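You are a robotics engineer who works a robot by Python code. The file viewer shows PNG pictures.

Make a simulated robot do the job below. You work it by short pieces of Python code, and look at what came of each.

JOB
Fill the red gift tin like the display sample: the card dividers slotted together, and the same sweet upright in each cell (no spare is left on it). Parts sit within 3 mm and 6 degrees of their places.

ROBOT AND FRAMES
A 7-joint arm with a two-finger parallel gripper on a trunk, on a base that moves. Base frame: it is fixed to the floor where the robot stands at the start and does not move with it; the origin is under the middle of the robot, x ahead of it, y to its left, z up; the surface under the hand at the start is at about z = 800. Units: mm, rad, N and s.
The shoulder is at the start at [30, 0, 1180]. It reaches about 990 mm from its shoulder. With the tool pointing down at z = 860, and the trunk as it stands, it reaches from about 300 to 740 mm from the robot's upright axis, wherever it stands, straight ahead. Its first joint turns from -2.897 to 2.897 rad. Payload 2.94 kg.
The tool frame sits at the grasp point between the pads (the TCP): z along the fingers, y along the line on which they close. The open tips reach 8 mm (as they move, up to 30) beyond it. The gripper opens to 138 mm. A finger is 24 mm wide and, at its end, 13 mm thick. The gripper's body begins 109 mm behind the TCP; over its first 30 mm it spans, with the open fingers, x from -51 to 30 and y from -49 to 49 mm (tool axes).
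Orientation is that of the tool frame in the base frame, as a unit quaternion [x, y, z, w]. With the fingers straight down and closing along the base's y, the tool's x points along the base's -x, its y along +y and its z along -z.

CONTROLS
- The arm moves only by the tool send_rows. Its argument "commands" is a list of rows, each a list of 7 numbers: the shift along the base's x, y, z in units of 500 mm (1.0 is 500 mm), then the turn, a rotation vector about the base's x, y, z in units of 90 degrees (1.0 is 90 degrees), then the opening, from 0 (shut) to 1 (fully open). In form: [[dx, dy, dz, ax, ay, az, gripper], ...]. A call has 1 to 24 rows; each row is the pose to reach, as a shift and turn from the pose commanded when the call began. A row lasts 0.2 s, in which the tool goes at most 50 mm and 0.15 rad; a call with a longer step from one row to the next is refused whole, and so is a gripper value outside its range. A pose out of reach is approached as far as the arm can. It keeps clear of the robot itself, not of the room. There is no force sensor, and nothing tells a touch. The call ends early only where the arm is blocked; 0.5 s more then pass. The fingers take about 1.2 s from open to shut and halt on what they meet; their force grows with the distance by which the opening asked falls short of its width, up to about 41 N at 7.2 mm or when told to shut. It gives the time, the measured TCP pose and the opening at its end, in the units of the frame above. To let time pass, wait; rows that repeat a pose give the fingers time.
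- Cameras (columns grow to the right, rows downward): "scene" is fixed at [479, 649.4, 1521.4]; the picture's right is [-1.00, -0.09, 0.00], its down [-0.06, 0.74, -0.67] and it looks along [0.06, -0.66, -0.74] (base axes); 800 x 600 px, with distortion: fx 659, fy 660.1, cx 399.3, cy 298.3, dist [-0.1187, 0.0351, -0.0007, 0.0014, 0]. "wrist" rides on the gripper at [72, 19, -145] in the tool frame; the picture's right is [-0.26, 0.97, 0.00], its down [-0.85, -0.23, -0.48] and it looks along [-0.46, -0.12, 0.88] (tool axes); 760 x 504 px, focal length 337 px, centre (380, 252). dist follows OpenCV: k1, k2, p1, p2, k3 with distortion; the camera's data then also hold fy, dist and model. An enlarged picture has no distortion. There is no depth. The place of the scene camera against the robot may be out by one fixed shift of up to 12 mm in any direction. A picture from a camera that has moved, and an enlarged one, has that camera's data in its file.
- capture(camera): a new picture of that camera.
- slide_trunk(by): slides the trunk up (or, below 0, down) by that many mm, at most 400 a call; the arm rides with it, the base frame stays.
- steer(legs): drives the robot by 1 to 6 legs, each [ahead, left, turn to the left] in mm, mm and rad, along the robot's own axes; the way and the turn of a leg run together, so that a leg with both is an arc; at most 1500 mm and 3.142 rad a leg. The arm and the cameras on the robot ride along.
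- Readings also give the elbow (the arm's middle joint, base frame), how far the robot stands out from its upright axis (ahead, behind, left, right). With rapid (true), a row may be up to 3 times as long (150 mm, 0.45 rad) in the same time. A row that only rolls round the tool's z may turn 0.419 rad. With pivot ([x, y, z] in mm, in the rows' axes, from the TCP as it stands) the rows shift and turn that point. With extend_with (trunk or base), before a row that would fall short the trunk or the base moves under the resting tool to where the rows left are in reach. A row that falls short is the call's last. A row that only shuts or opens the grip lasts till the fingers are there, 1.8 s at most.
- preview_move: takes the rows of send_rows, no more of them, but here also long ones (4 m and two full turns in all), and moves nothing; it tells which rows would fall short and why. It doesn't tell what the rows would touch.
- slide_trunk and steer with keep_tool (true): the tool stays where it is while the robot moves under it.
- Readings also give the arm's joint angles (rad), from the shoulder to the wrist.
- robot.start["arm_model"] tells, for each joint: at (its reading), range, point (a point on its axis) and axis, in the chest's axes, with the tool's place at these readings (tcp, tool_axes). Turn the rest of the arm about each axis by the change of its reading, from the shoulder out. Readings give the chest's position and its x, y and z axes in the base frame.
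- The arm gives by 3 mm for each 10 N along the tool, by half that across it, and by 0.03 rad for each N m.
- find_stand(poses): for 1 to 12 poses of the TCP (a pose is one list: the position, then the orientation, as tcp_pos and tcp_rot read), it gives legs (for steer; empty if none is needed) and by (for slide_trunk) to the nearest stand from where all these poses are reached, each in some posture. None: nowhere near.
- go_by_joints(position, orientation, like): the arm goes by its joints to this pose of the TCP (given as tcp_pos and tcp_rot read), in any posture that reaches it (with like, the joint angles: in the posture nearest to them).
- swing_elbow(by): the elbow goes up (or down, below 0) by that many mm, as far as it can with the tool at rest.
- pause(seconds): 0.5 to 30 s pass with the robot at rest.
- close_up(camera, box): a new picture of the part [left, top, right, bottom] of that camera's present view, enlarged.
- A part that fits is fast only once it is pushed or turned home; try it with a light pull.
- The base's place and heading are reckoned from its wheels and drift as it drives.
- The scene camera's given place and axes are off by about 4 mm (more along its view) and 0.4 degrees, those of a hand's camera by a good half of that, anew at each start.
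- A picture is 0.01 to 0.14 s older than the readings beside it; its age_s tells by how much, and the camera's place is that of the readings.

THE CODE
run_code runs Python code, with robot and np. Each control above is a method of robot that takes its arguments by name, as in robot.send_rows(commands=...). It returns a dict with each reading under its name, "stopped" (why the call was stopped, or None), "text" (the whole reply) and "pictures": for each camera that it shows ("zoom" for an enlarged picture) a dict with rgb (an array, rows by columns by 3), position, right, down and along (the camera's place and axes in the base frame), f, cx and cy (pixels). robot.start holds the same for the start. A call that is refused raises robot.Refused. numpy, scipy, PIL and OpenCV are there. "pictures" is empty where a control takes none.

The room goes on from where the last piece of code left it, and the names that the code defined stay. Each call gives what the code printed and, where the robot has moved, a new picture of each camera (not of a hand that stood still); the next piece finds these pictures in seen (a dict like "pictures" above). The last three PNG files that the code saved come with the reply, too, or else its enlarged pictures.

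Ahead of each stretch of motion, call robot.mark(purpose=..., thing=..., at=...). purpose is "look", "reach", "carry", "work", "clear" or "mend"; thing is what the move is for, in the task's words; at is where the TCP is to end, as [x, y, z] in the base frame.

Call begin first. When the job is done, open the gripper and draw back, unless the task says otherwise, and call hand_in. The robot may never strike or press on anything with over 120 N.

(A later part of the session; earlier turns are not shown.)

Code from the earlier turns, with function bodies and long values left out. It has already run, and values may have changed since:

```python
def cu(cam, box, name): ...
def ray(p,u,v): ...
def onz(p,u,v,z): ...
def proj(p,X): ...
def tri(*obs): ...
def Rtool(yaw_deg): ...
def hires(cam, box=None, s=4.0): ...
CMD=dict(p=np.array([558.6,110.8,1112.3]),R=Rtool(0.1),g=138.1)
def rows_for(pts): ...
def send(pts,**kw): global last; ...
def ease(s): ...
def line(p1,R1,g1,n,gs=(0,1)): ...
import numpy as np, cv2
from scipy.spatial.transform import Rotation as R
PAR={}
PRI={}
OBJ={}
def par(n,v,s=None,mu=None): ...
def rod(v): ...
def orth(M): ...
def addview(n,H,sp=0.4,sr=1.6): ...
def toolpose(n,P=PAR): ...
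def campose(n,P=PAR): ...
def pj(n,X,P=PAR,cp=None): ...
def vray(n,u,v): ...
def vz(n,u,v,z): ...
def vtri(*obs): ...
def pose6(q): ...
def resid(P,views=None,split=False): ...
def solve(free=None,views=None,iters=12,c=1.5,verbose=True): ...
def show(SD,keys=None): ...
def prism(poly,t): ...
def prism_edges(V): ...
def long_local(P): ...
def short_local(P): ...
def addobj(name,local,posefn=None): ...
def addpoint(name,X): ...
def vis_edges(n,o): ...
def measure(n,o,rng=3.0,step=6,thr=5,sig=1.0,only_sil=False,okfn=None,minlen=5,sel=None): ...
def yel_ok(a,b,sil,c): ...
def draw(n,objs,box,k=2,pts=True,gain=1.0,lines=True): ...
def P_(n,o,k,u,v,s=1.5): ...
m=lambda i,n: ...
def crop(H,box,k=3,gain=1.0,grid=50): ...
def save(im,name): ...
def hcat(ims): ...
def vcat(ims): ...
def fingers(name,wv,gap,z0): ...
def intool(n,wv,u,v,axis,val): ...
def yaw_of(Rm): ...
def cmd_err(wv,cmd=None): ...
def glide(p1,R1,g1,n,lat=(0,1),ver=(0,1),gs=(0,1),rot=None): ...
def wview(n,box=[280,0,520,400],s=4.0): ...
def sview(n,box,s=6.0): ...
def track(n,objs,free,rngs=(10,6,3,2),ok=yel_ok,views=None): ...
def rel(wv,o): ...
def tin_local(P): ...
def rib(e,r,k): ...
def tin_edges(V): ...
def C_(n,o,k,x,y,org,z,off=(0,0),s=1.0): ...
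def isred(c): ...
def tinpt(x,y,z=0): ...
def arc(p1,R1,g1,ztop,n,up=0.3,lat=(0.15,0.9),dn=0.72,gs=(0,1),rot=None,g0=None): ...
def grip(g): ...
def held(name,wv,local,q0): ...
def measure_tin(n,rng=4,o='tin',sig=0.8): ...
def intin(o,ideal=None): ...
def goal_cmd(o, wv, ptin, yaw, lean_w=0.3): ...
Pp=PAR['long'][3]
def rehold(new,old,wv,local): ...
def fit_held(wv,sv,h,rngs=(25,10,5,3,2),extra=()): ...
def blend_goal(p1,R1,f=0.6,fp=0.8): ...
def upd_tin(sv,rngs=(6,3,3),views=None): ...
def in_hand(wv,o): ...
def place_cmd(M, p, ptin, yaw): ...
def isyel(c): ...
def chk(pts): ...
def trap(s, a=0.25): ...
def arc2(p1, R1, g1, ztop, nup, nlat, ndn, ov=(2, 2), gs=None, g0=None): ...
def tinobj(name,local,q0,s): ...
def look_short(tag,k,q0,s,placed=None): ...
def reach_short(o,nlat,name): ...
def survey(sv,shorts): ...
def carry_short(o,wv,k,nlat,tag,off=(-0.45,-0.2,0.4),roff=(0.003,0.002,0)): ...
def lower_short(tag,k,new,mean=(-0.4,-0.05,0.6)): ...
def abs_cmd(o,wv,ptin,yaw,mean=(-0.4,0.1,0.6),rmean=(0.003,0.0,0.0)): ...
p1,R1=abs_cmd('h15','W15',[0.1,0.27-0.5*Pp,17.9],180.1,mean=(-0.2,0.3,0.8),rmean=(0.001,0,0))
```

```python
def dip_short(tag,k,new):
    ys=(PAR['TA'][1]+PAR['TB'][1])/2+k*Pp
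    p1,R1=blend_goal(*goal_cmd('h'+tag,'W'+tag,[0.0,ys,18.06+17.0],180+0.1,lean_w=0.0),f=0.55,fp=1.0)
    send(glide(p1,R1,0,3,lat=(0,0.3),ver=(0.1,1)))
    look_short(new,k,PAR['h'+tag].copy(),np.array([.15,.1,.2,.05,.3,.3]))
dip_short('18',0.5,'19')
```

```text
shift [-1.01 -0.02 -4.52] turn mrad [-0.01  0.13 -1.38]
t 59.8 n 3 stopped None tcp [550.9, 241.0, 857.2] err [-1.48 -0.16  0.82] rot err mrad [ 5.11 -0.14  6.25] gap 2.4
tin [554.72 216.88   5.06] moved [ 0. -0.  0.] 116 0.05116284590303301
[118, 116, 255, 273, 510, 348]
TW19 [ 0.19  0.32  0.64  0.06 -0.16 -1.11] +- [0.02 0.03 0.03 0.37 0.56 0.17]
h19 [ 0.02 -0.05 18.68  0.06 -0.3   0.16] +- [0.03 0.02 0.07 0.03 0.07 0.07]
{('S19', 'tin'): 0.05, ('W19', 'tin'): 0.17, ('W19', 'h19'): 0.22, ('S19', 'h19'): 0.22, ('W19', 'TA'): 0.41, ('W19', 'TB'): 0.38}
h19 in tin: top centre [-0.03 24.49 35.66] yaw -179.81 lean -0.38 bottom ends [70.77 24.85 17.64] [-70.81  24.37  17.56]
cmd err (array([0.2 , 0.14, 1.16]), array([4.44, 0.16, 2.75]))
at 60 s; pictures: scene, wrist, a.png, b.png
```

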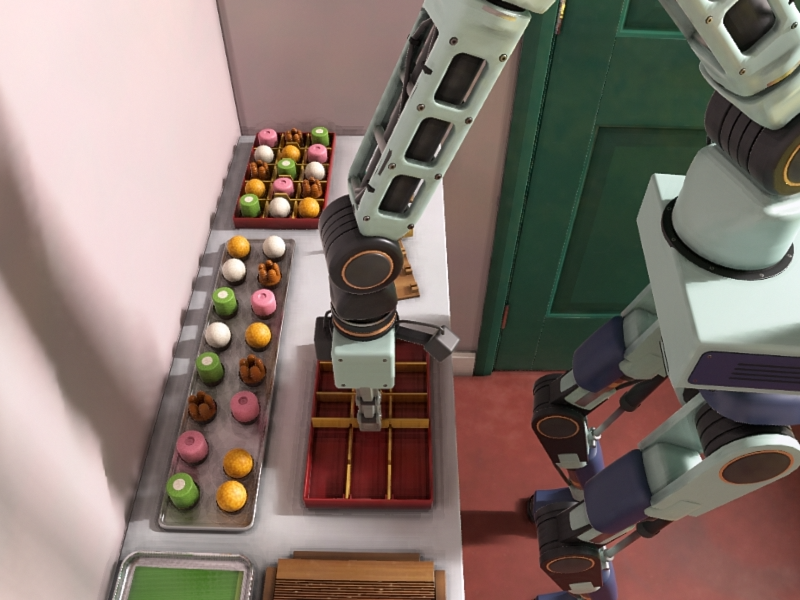

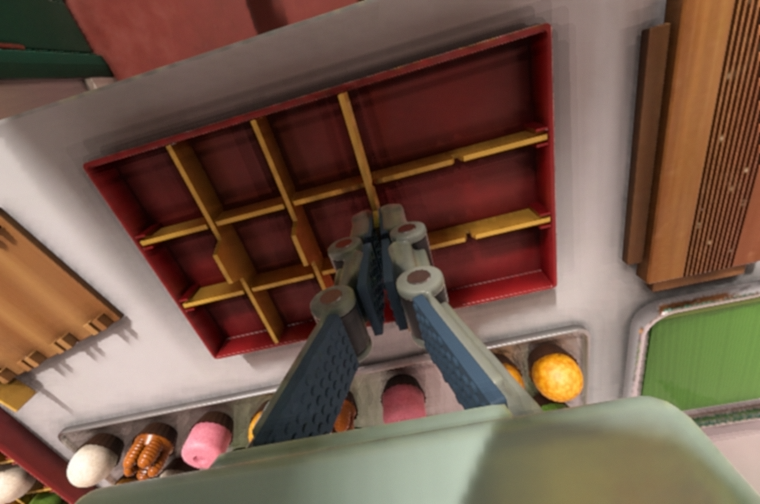

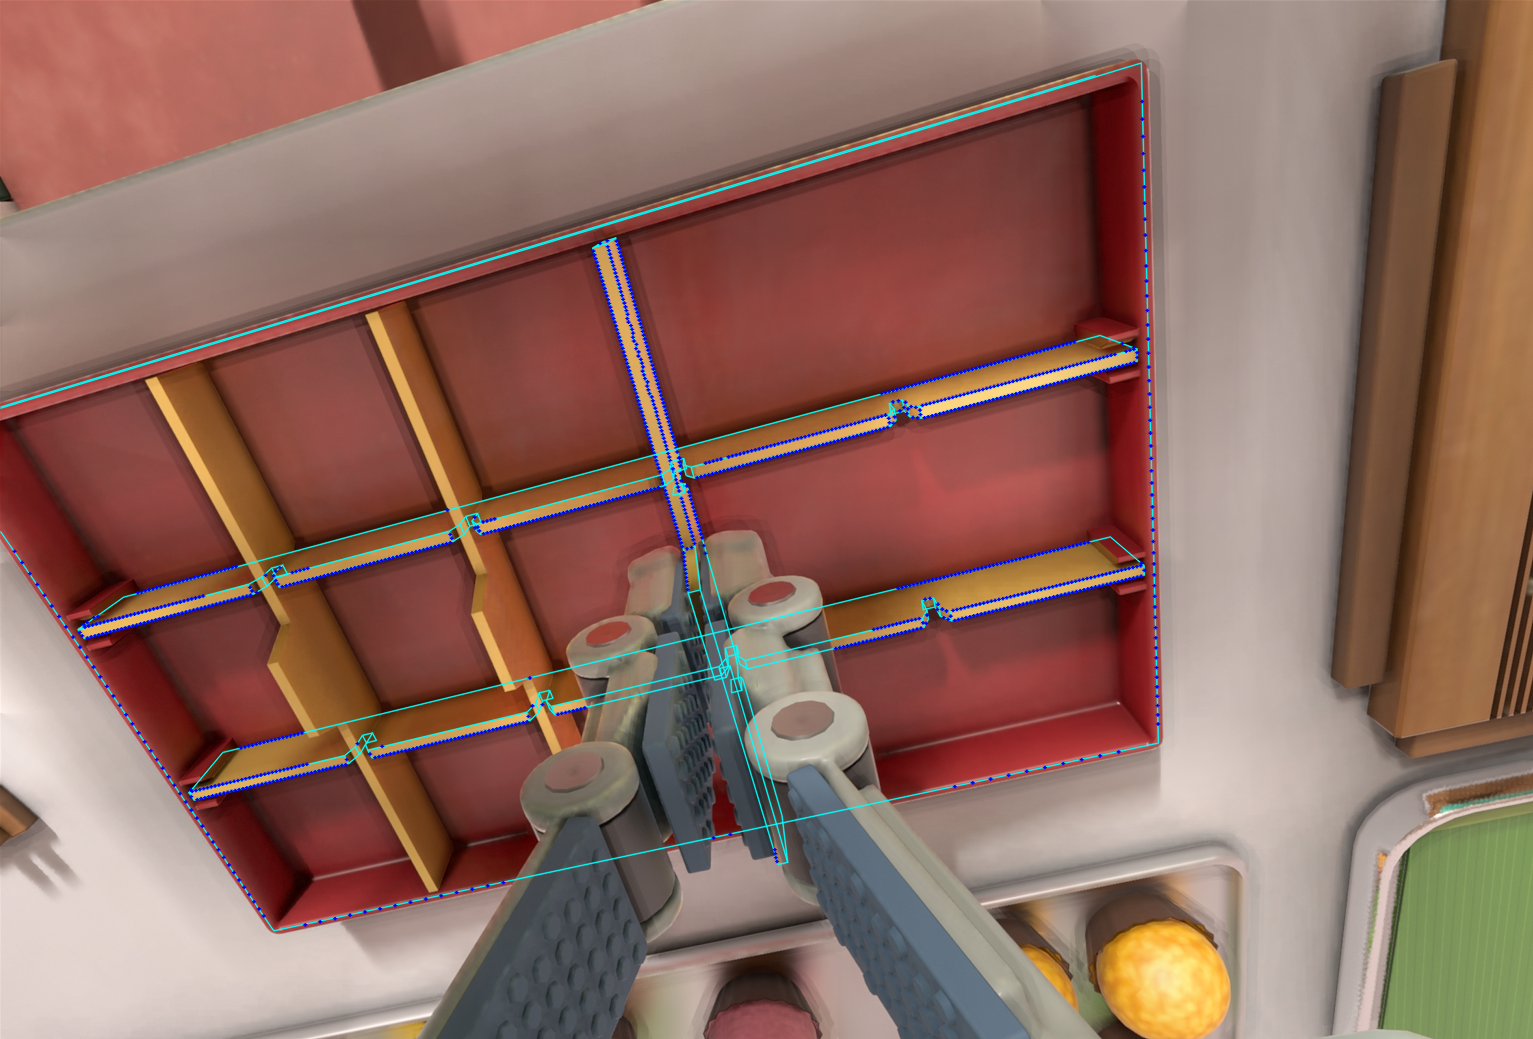

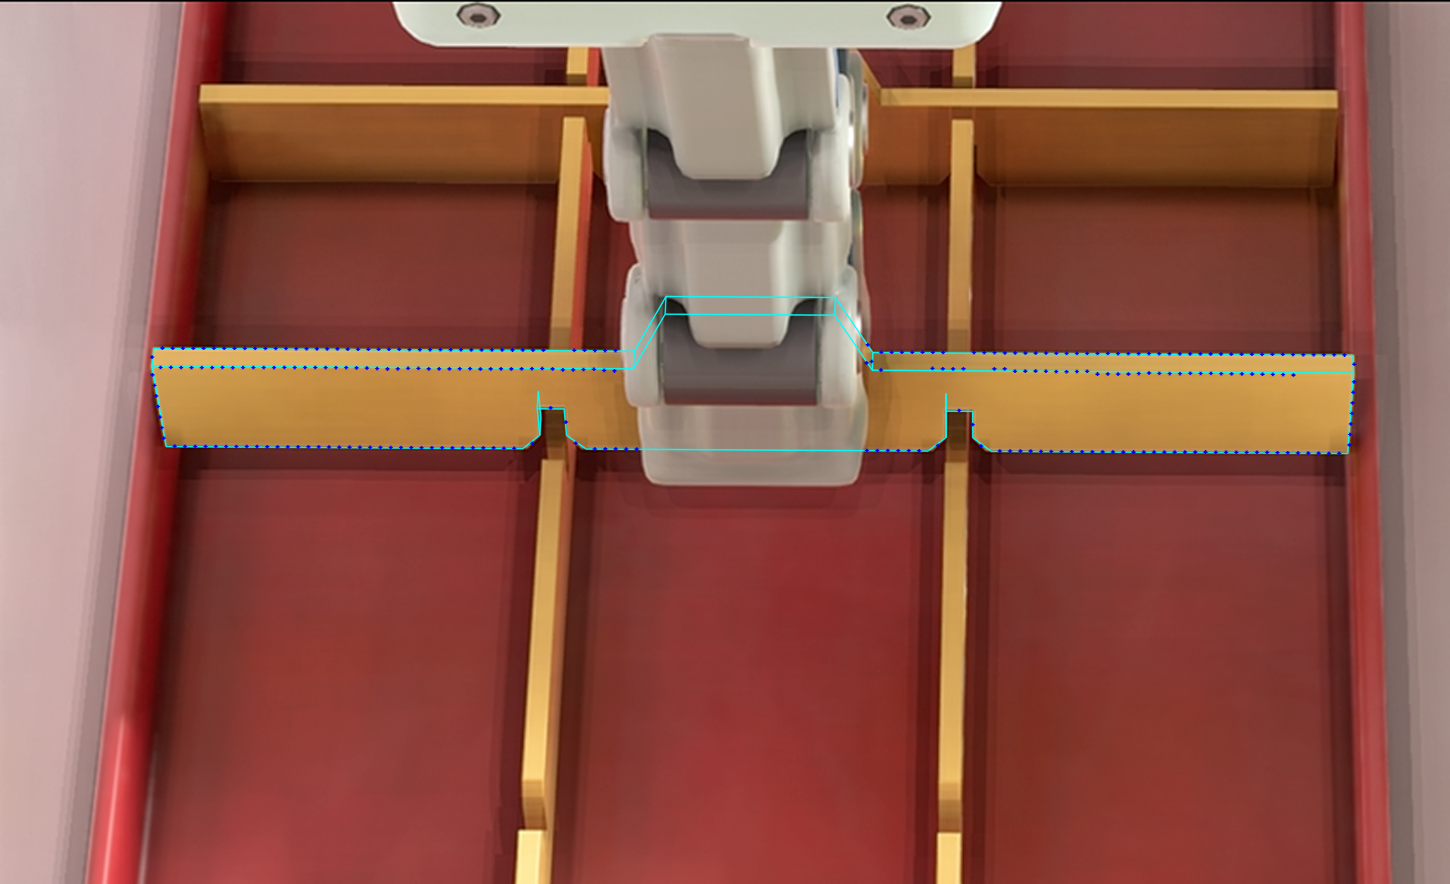

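```python
def seat_short(tag,k,new):
    ys=(PAR['TA'][1]+PAR['TB'][1])/2+k*Pp
    p1,R1=blend_goal(*goal_cmd('h'+tag,'W'+tag,[0.1,ys,17.9],180+0.1,lean_w=0.0),f=0.5,fp=0.8)
    send(glide(p1,R1,0,5,lat=(0,0.4)))
    look_short(new,k,PAR['h'+tag].copy(),np.array([.15,.1,.2,.05,.3,.5]))
seat_short('19',0.5,'20')
```

```text
shift [  0.14  -0.05 -17.76] turn mrad [-0.05  0.51 -1.65]
t 61.0 n 5 stopped None tcp [551.7, 241.1, 839.8] err [-0.8  -0.02  1.18] rot err mrad [5.05 1.6  7.07] gap 2.4
tin [554.72 216.89   5.06] moved [-0.  0. -0.] 116 0.05001666192654108
[113, 116, 190, 191, 576, 381]
TW20 [ 0.84  0.43  0.32 -2.91  3.84 -2.94] +- [0.02 0.02 0.03 0.34 0.53 0.17]
h20 [ 0.21 -0.04 18.4   0.04 -0.23  0.17] +- [0.04 0.02 0.08 0.03 0.08 0.08]
{('S20', 'tin'): 0.05, ('W20', 'tin'): 0.24, ('W20', 'h20'): 0.26, ('S20', 'h20'): 0.19, ('W20', 'TA'): 0.46, ('W20', 'TB'): 0.38}
h20 in tin: top centre [ 0.03 24.45 18.51] yaw -179.99 lean -0.18 bottom ends [70.72 24.52  0.07] [-70.85  24.49   0.82]
cmd err (array([0.45, 0.22, 1.48]), array([1.62, 5.67, 0.81]))
at 61 s; pictures: scene, wrist, a.png, b.png
```

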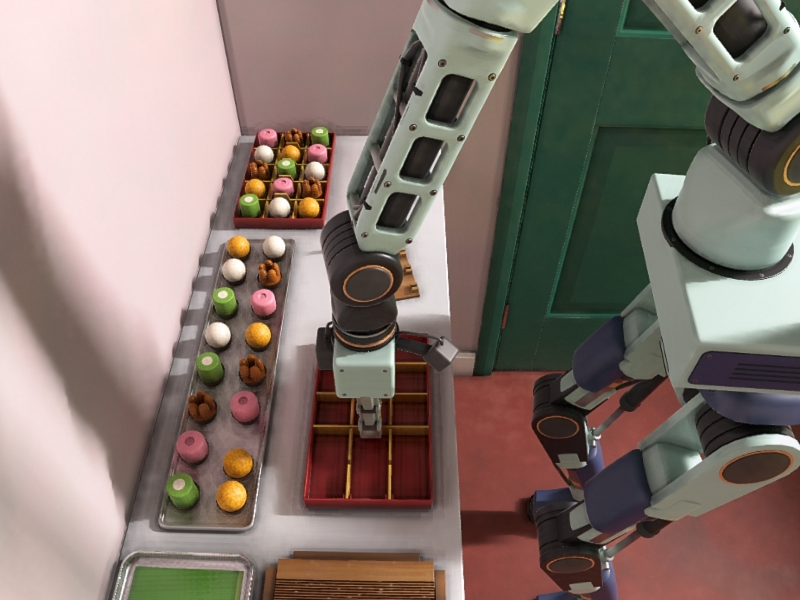

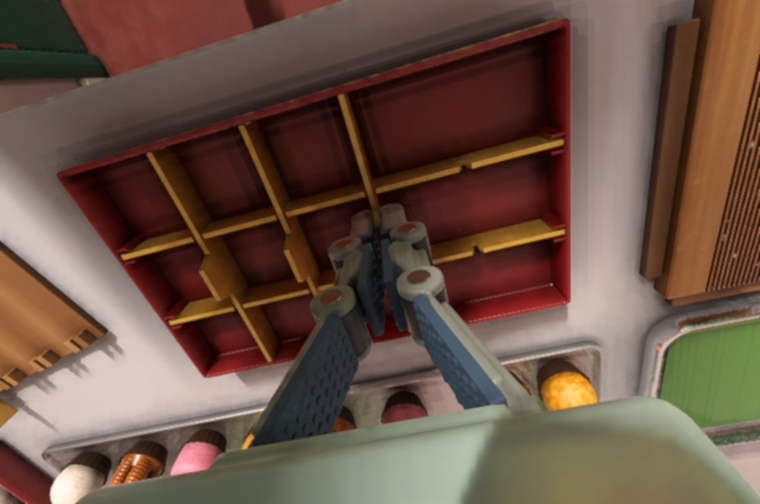

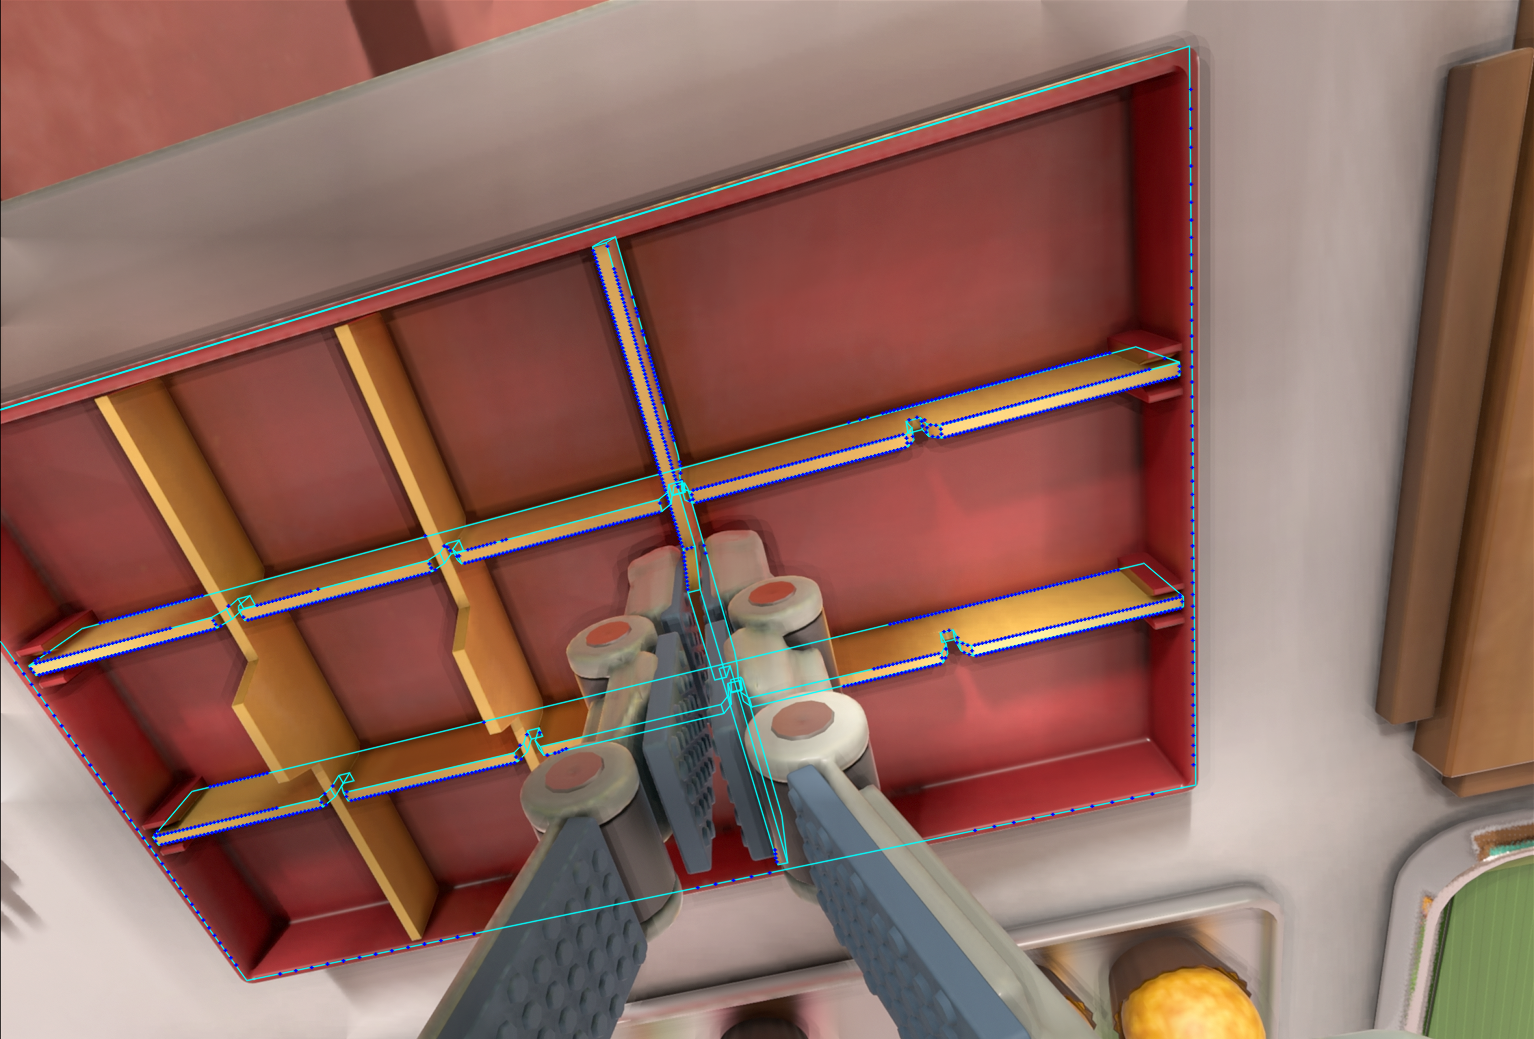

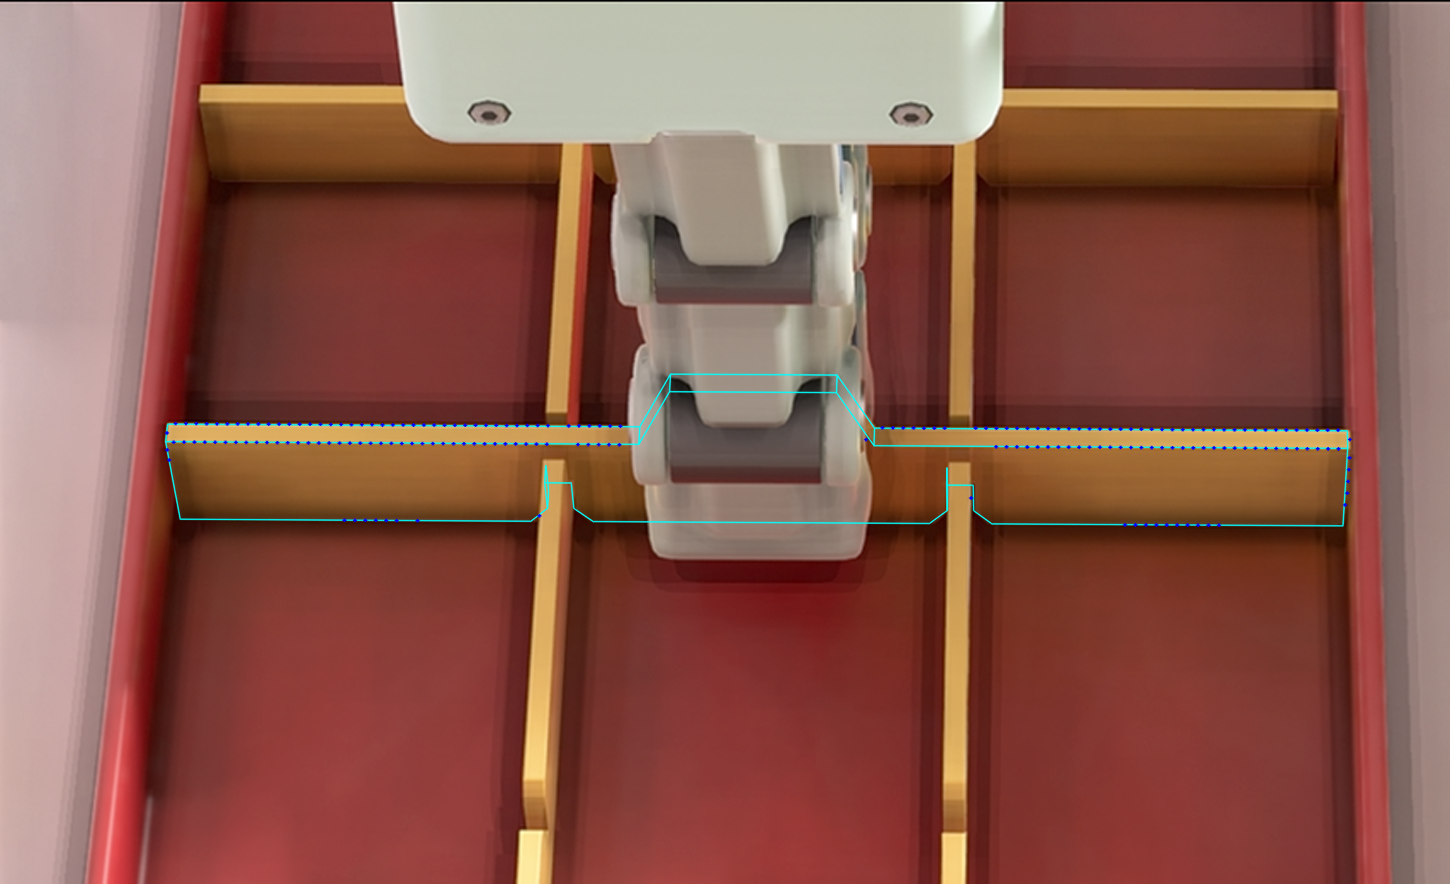

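```python
def reach_short(o,nlat,name):
    q=PAR[o]; tgt=np.array([q[0],q[1],q[2]+19.0])-[0.0,-0.5,0.6]; Rg=Rtool(q[3])
    robot.mark(purpose='clear',thing='card divider',at=[float(a) for a in CMD['p']+[0,0,45]])
    send(grip(14))
    pts=arc2(tgt,Rg,14,886,4,nlat,5,ov=(1,2)); chk(pts)
    robot.mark(purpose='reach',thing='short card divider',at=[float(a) for a in tgt])
    send(pts)
    wview(name,[280,0,470,400]); PRI['T'+name]=(np.zeros(6),np.array([1,1,1,2,2,2.]))
    SD=track(name,['D%d'%i for i in range(int(o[1])+1)],['T'+name],rngs=(12,6,3,2)); show(SD)
    print(cmd_err(name)); rel(name,o)
    save(draw(name,['D%d'%i for i in range(int(o[1])+1)],[0,0,2000,1600],0.6),'a.png')
reach_short('D0',11,'W21'); survey('S21',[('E0',-1.5),('E1',-0.5),('E2',0.5)])
```

```text
t 61.8 n 1 stopped None tcp [552.1, 240.9, 839.0] err [-0.4  -0.22  0.38] rot err mrad [-4.86 -0.84  3.09] gap 14.0
max step 41.7 mm 0.029 rad 17
t 65.7 n 17 stopped None tcp [596.8, -99.9, 841.9] err [-0.04 -0.1   0.54] rot err mrad [-1.32 -4.27 -0.3 ] gap 14.0
iters 2 n 313 med 0.28190362250647044
[313]
TW21 [-0.27 -0.39 -0.42 -1.42 -1.34 -0.78] +- [0.05 0.02 0.12 0.99 1.21 0.37]
(array([ 0.04, -0.57,  0.57]), array([-2.18, -4.2 , -3.32]))
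D0 in tool: pos [ 0.08  0.14 18.97] yaw deg -0.19 pitch -0.19 lean -0.13
tin [554.75 216.75   5.07] moved [ 0.03 -0.14  0.01] 195 0.057753253631269034
iters 3 n 1417 med 0.15933933369279635
[146, 340, 218, 225, 293]
TA in tin: top centre [-24.16   0.3   18.13] yaw 90.13 lean -0.23 bottom ends [ -23.82 -118.92    0.19] [-24.35 119.49  -0.07]
TB in tin: top centre [24.28  0.35 18.12] yaw 90.14 lean -0.00 bottom ends [  24.57 -118.87    0.13] [ 23.98 119.54  -0.01]
E0 in tin: top centre [  0.1  -71.91  18.49] yaw 0.12 lean 0.05 bottom ends [-70.69 -72.03   0.42] [ 70.88 -71.75   0.43]
E1 in tin: top centre [  0.25 -23.74  18.47] yaw 0.18 lean 0.08 bottom ends [-70.55 -23.94   0.46] [ 71.03 -23.48   0.36]
E2 in tin: top centre [-0.2  24.81 18.94] yaw 0.20 lean 0.14 bottom ends [-70.97  24.61   0.81] [70.6  25.11  0.94]
at 66 s; pictures: scene, wrist, a.png, b.png
```

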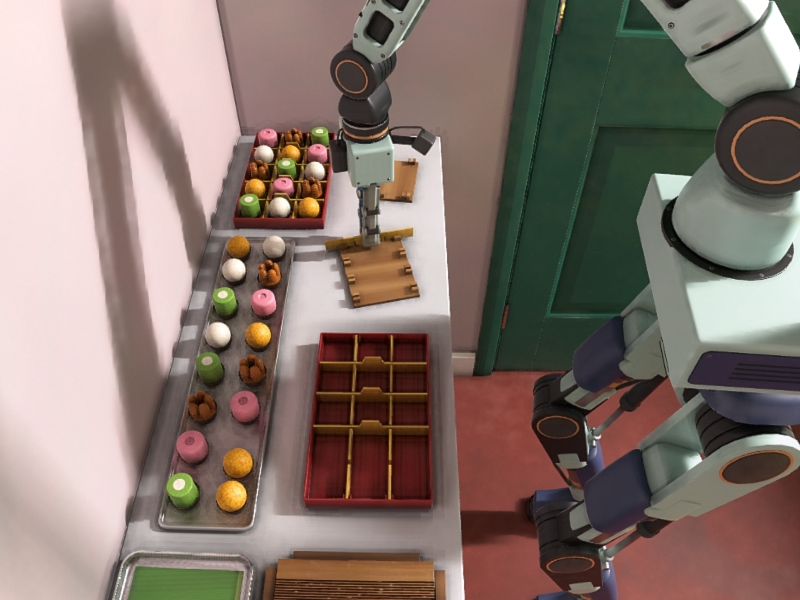

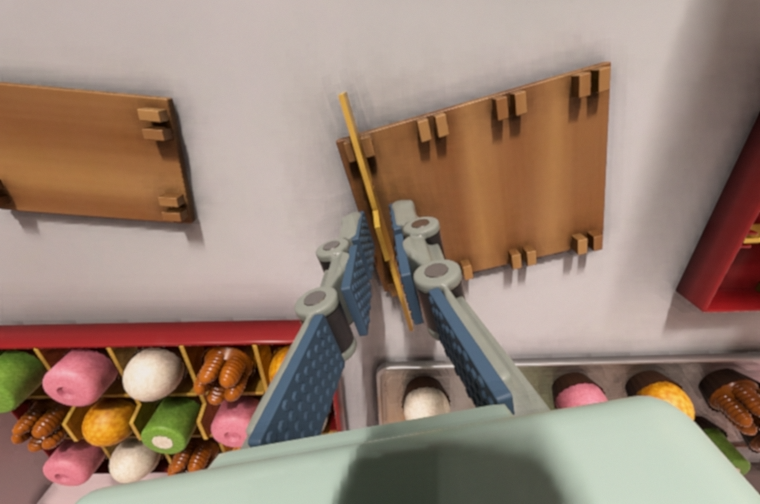

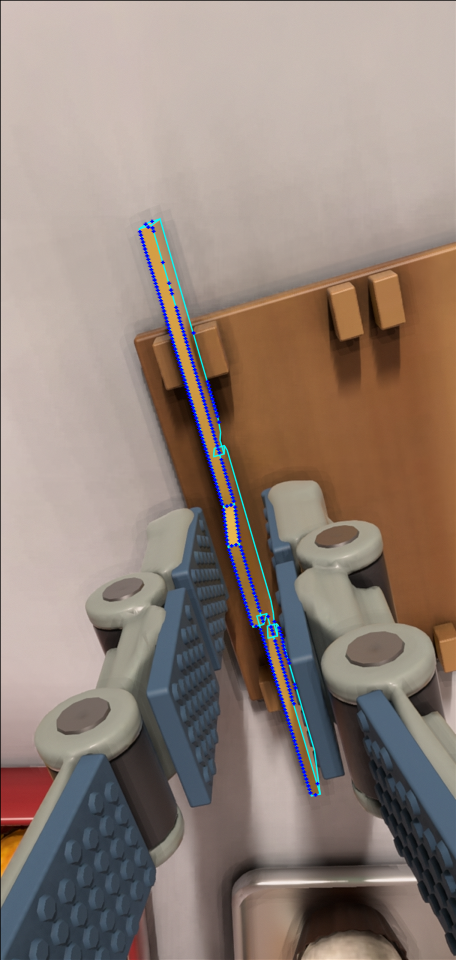

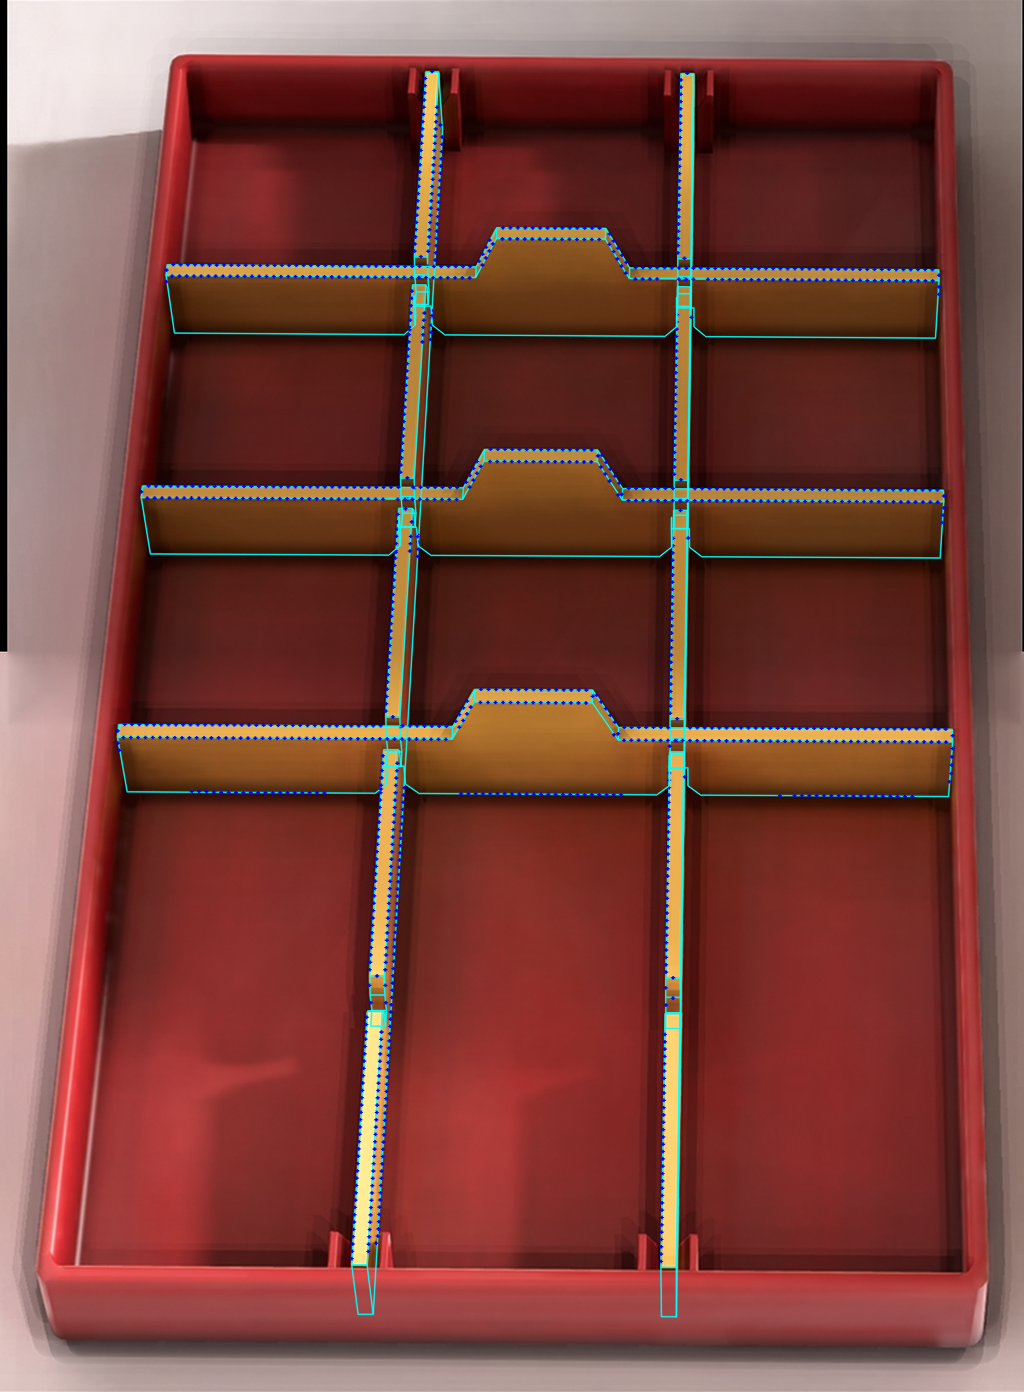

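```python
carry_short('D0','W21',1.5,12,'22',off=(0.2,0.2,1.0),roff=(0.003,0.0,0))
```

```text
t 66.4 n 1 stopped None tcp [596.8, -99.9, 841.9] err [-0.04 -0.1   0.54] rot err mrad [-1.32 -4.27 -0.3 ] gap 2.2
max step 43.6 mm 0.027 rad 18
t 70.4 n 18 stopped None tcp [546.9, 288.8, 861.6] err [-1.5  -0.61  1.33] rot err mrad [4.7  3.34 7.53] gap 2.2
tin [554.73 216.9    5.05] moved [-0.02  0.15 -0.02] 89 0.07879102665824406
[66, 89, 248, 294, 355, 250]
TW22 [ 1.1   0.64  0.38  0.92 -0.49 -1.47] +- [0.03 0.03 0.05 0.38 0.61 0.17]
h22 [ 0.21 -0.06 18.1   0.09 -0.41 -0.09] +- [0.03 0.02 0.09 0.03 0.06 0.06]
{('S22', 'tin'): 0.08, ('W22', 'tin'): 0.29, ('W22', 'h22'): 0.11, ('S22', 'h22'): 0.19, ('W22', 'TA'): 0.45, ('W22', 'TB'): 0.41}
h22 in tin: top centre [ 0.49 72.66 39.98] yaw -179.67 lean -0.52 bottom ends [71.27 73.24 21.87] [-70.3   72.41  21.97]
cmd err (array([ 0.62, -0.06,  1.01]), array([4.82, 2.4 , 3.85]))
at 70 s; pictures: scene, wrist, a.png, b.png
```

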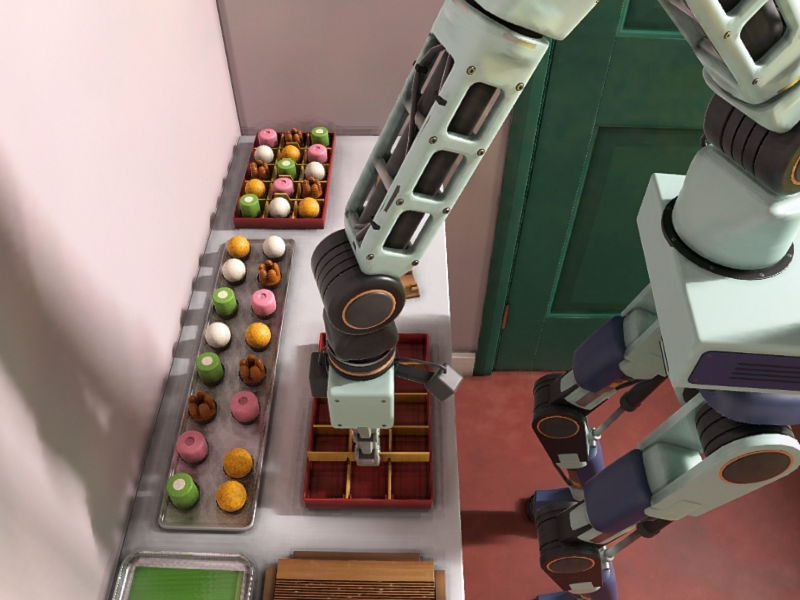

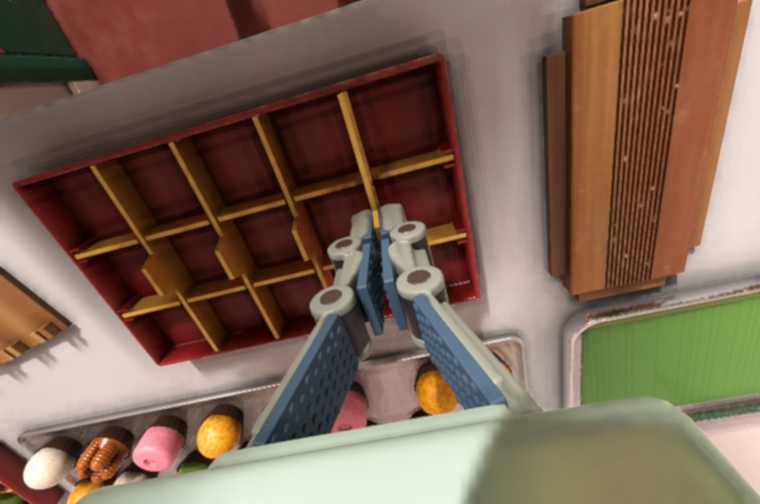

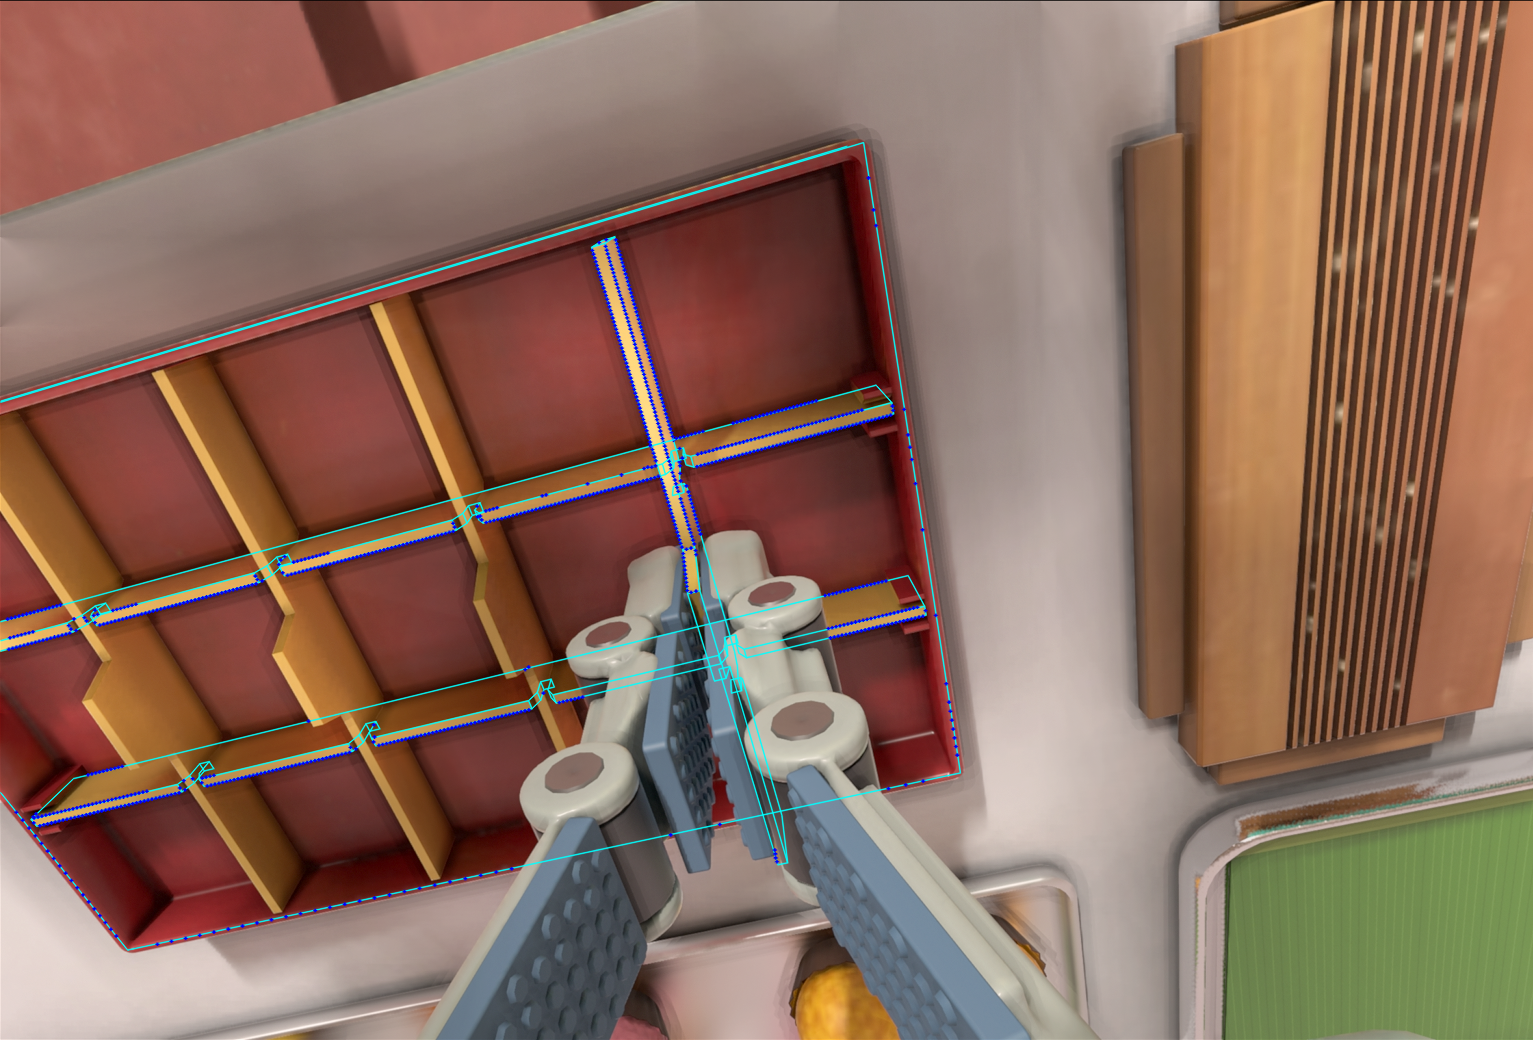

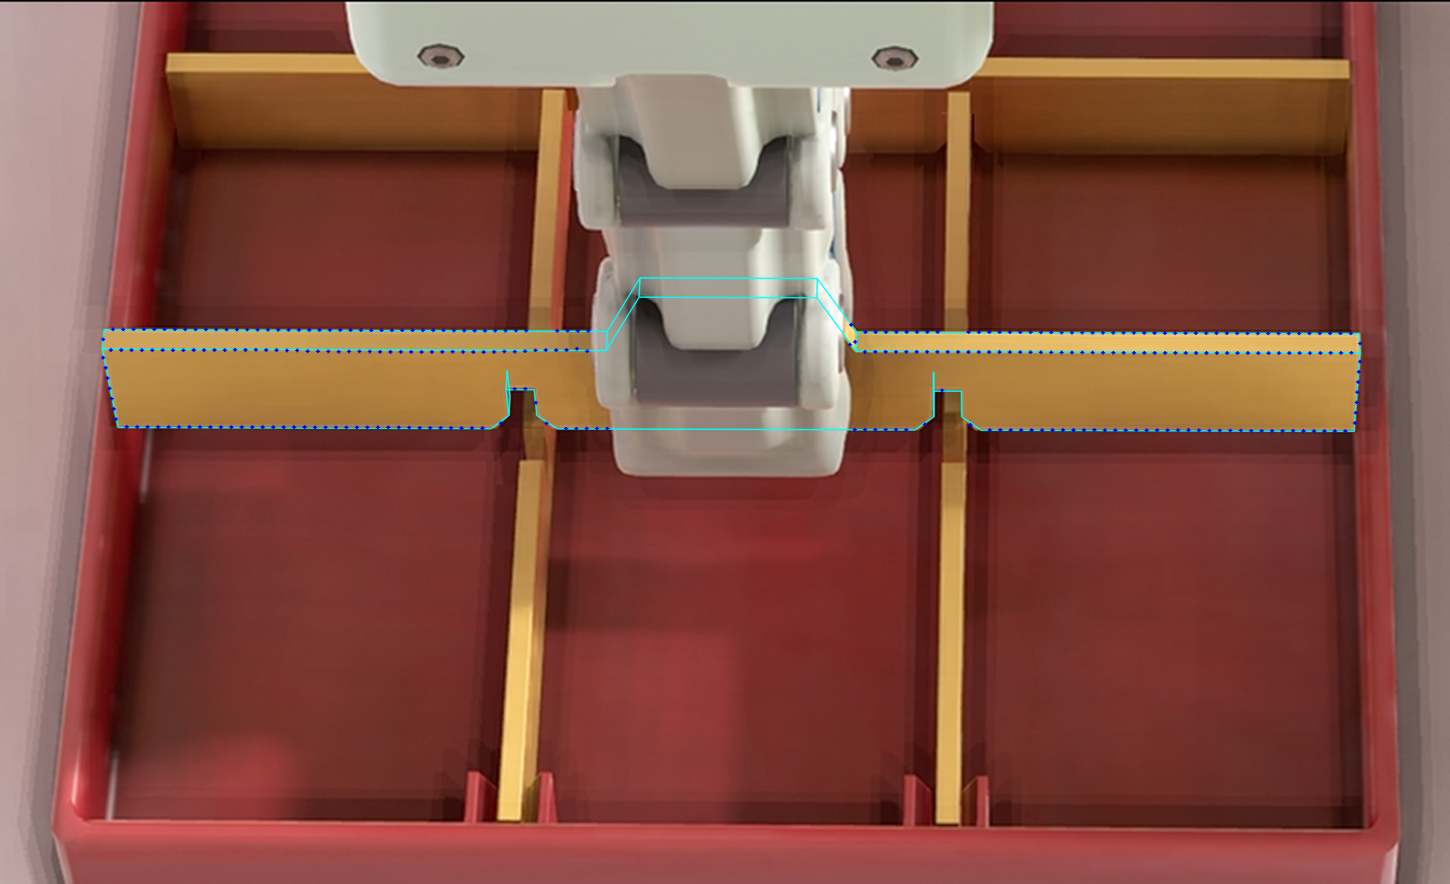

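```python
ys=(PAR['TA'][1]+PAR['TB'][1])/2+1.5*Pp-0.1
p1,R1=blend_goal(*goal_cmd('h22','W22',[-0.15,ys,17.7],180+0.1,lean_w=0.0),f=0.55,fp=1.0)
send(glide(p1,R1,0,8,lat=(0,0.12)))
look_short('23',1.5,PAR['h22'].copy(),np.array([.15,.1,.2,.05,.3,.5]))
```

```text
shift [ -0.66   0.02 -22.28] turn mrad [ 0.06 -0.68 -4.07]
t 72.4 n 8 stopped None tcp [546.5, 289.4, 842.2] err [-1.24 -0.03  4.21] rot err mrad [  5.38 -12.3   -2.2 ] gap 2.2
tin [554.83 217.08   5.01] moved [ 0.1   0.18 -0.03] 90 0.09091187880112511
[64, 90, 223, 208, 352, 232]
TW23 [ 0.64 -0.15  0.17  3.7  -5.47  2.68] +- [0.03 0.03 0.05 0.36 0.6  0.2 ]
h23 [-0.09 -0.02 17.77  0.04 -0.24 -3.74] +- [0.03 0.02 0.08 0.03 0.07 0.09]
{('S23', 'tin'): 0.09, ('W23', 'tin'): 0.69, ('W23', 'h23'): 0.22, ('S23', 'h23'): 0.17, ('W23', 'TA'): 0.5, ('W23', 'TB'): 0.6}
h23 in tin: top centre [ 0.07 73.04 21.9 ] yaw 179.90 lean -0.47 bottom ends [70.01 73.06  0.8 ] [-71.43  73.32   6.9 ]
cmd err (array([0.3 , 0.32, 4.87]), array([  8.67, -18.14,  -1.51]))
at 72 s; pictures: scene, wrist, a.png, b.png
```

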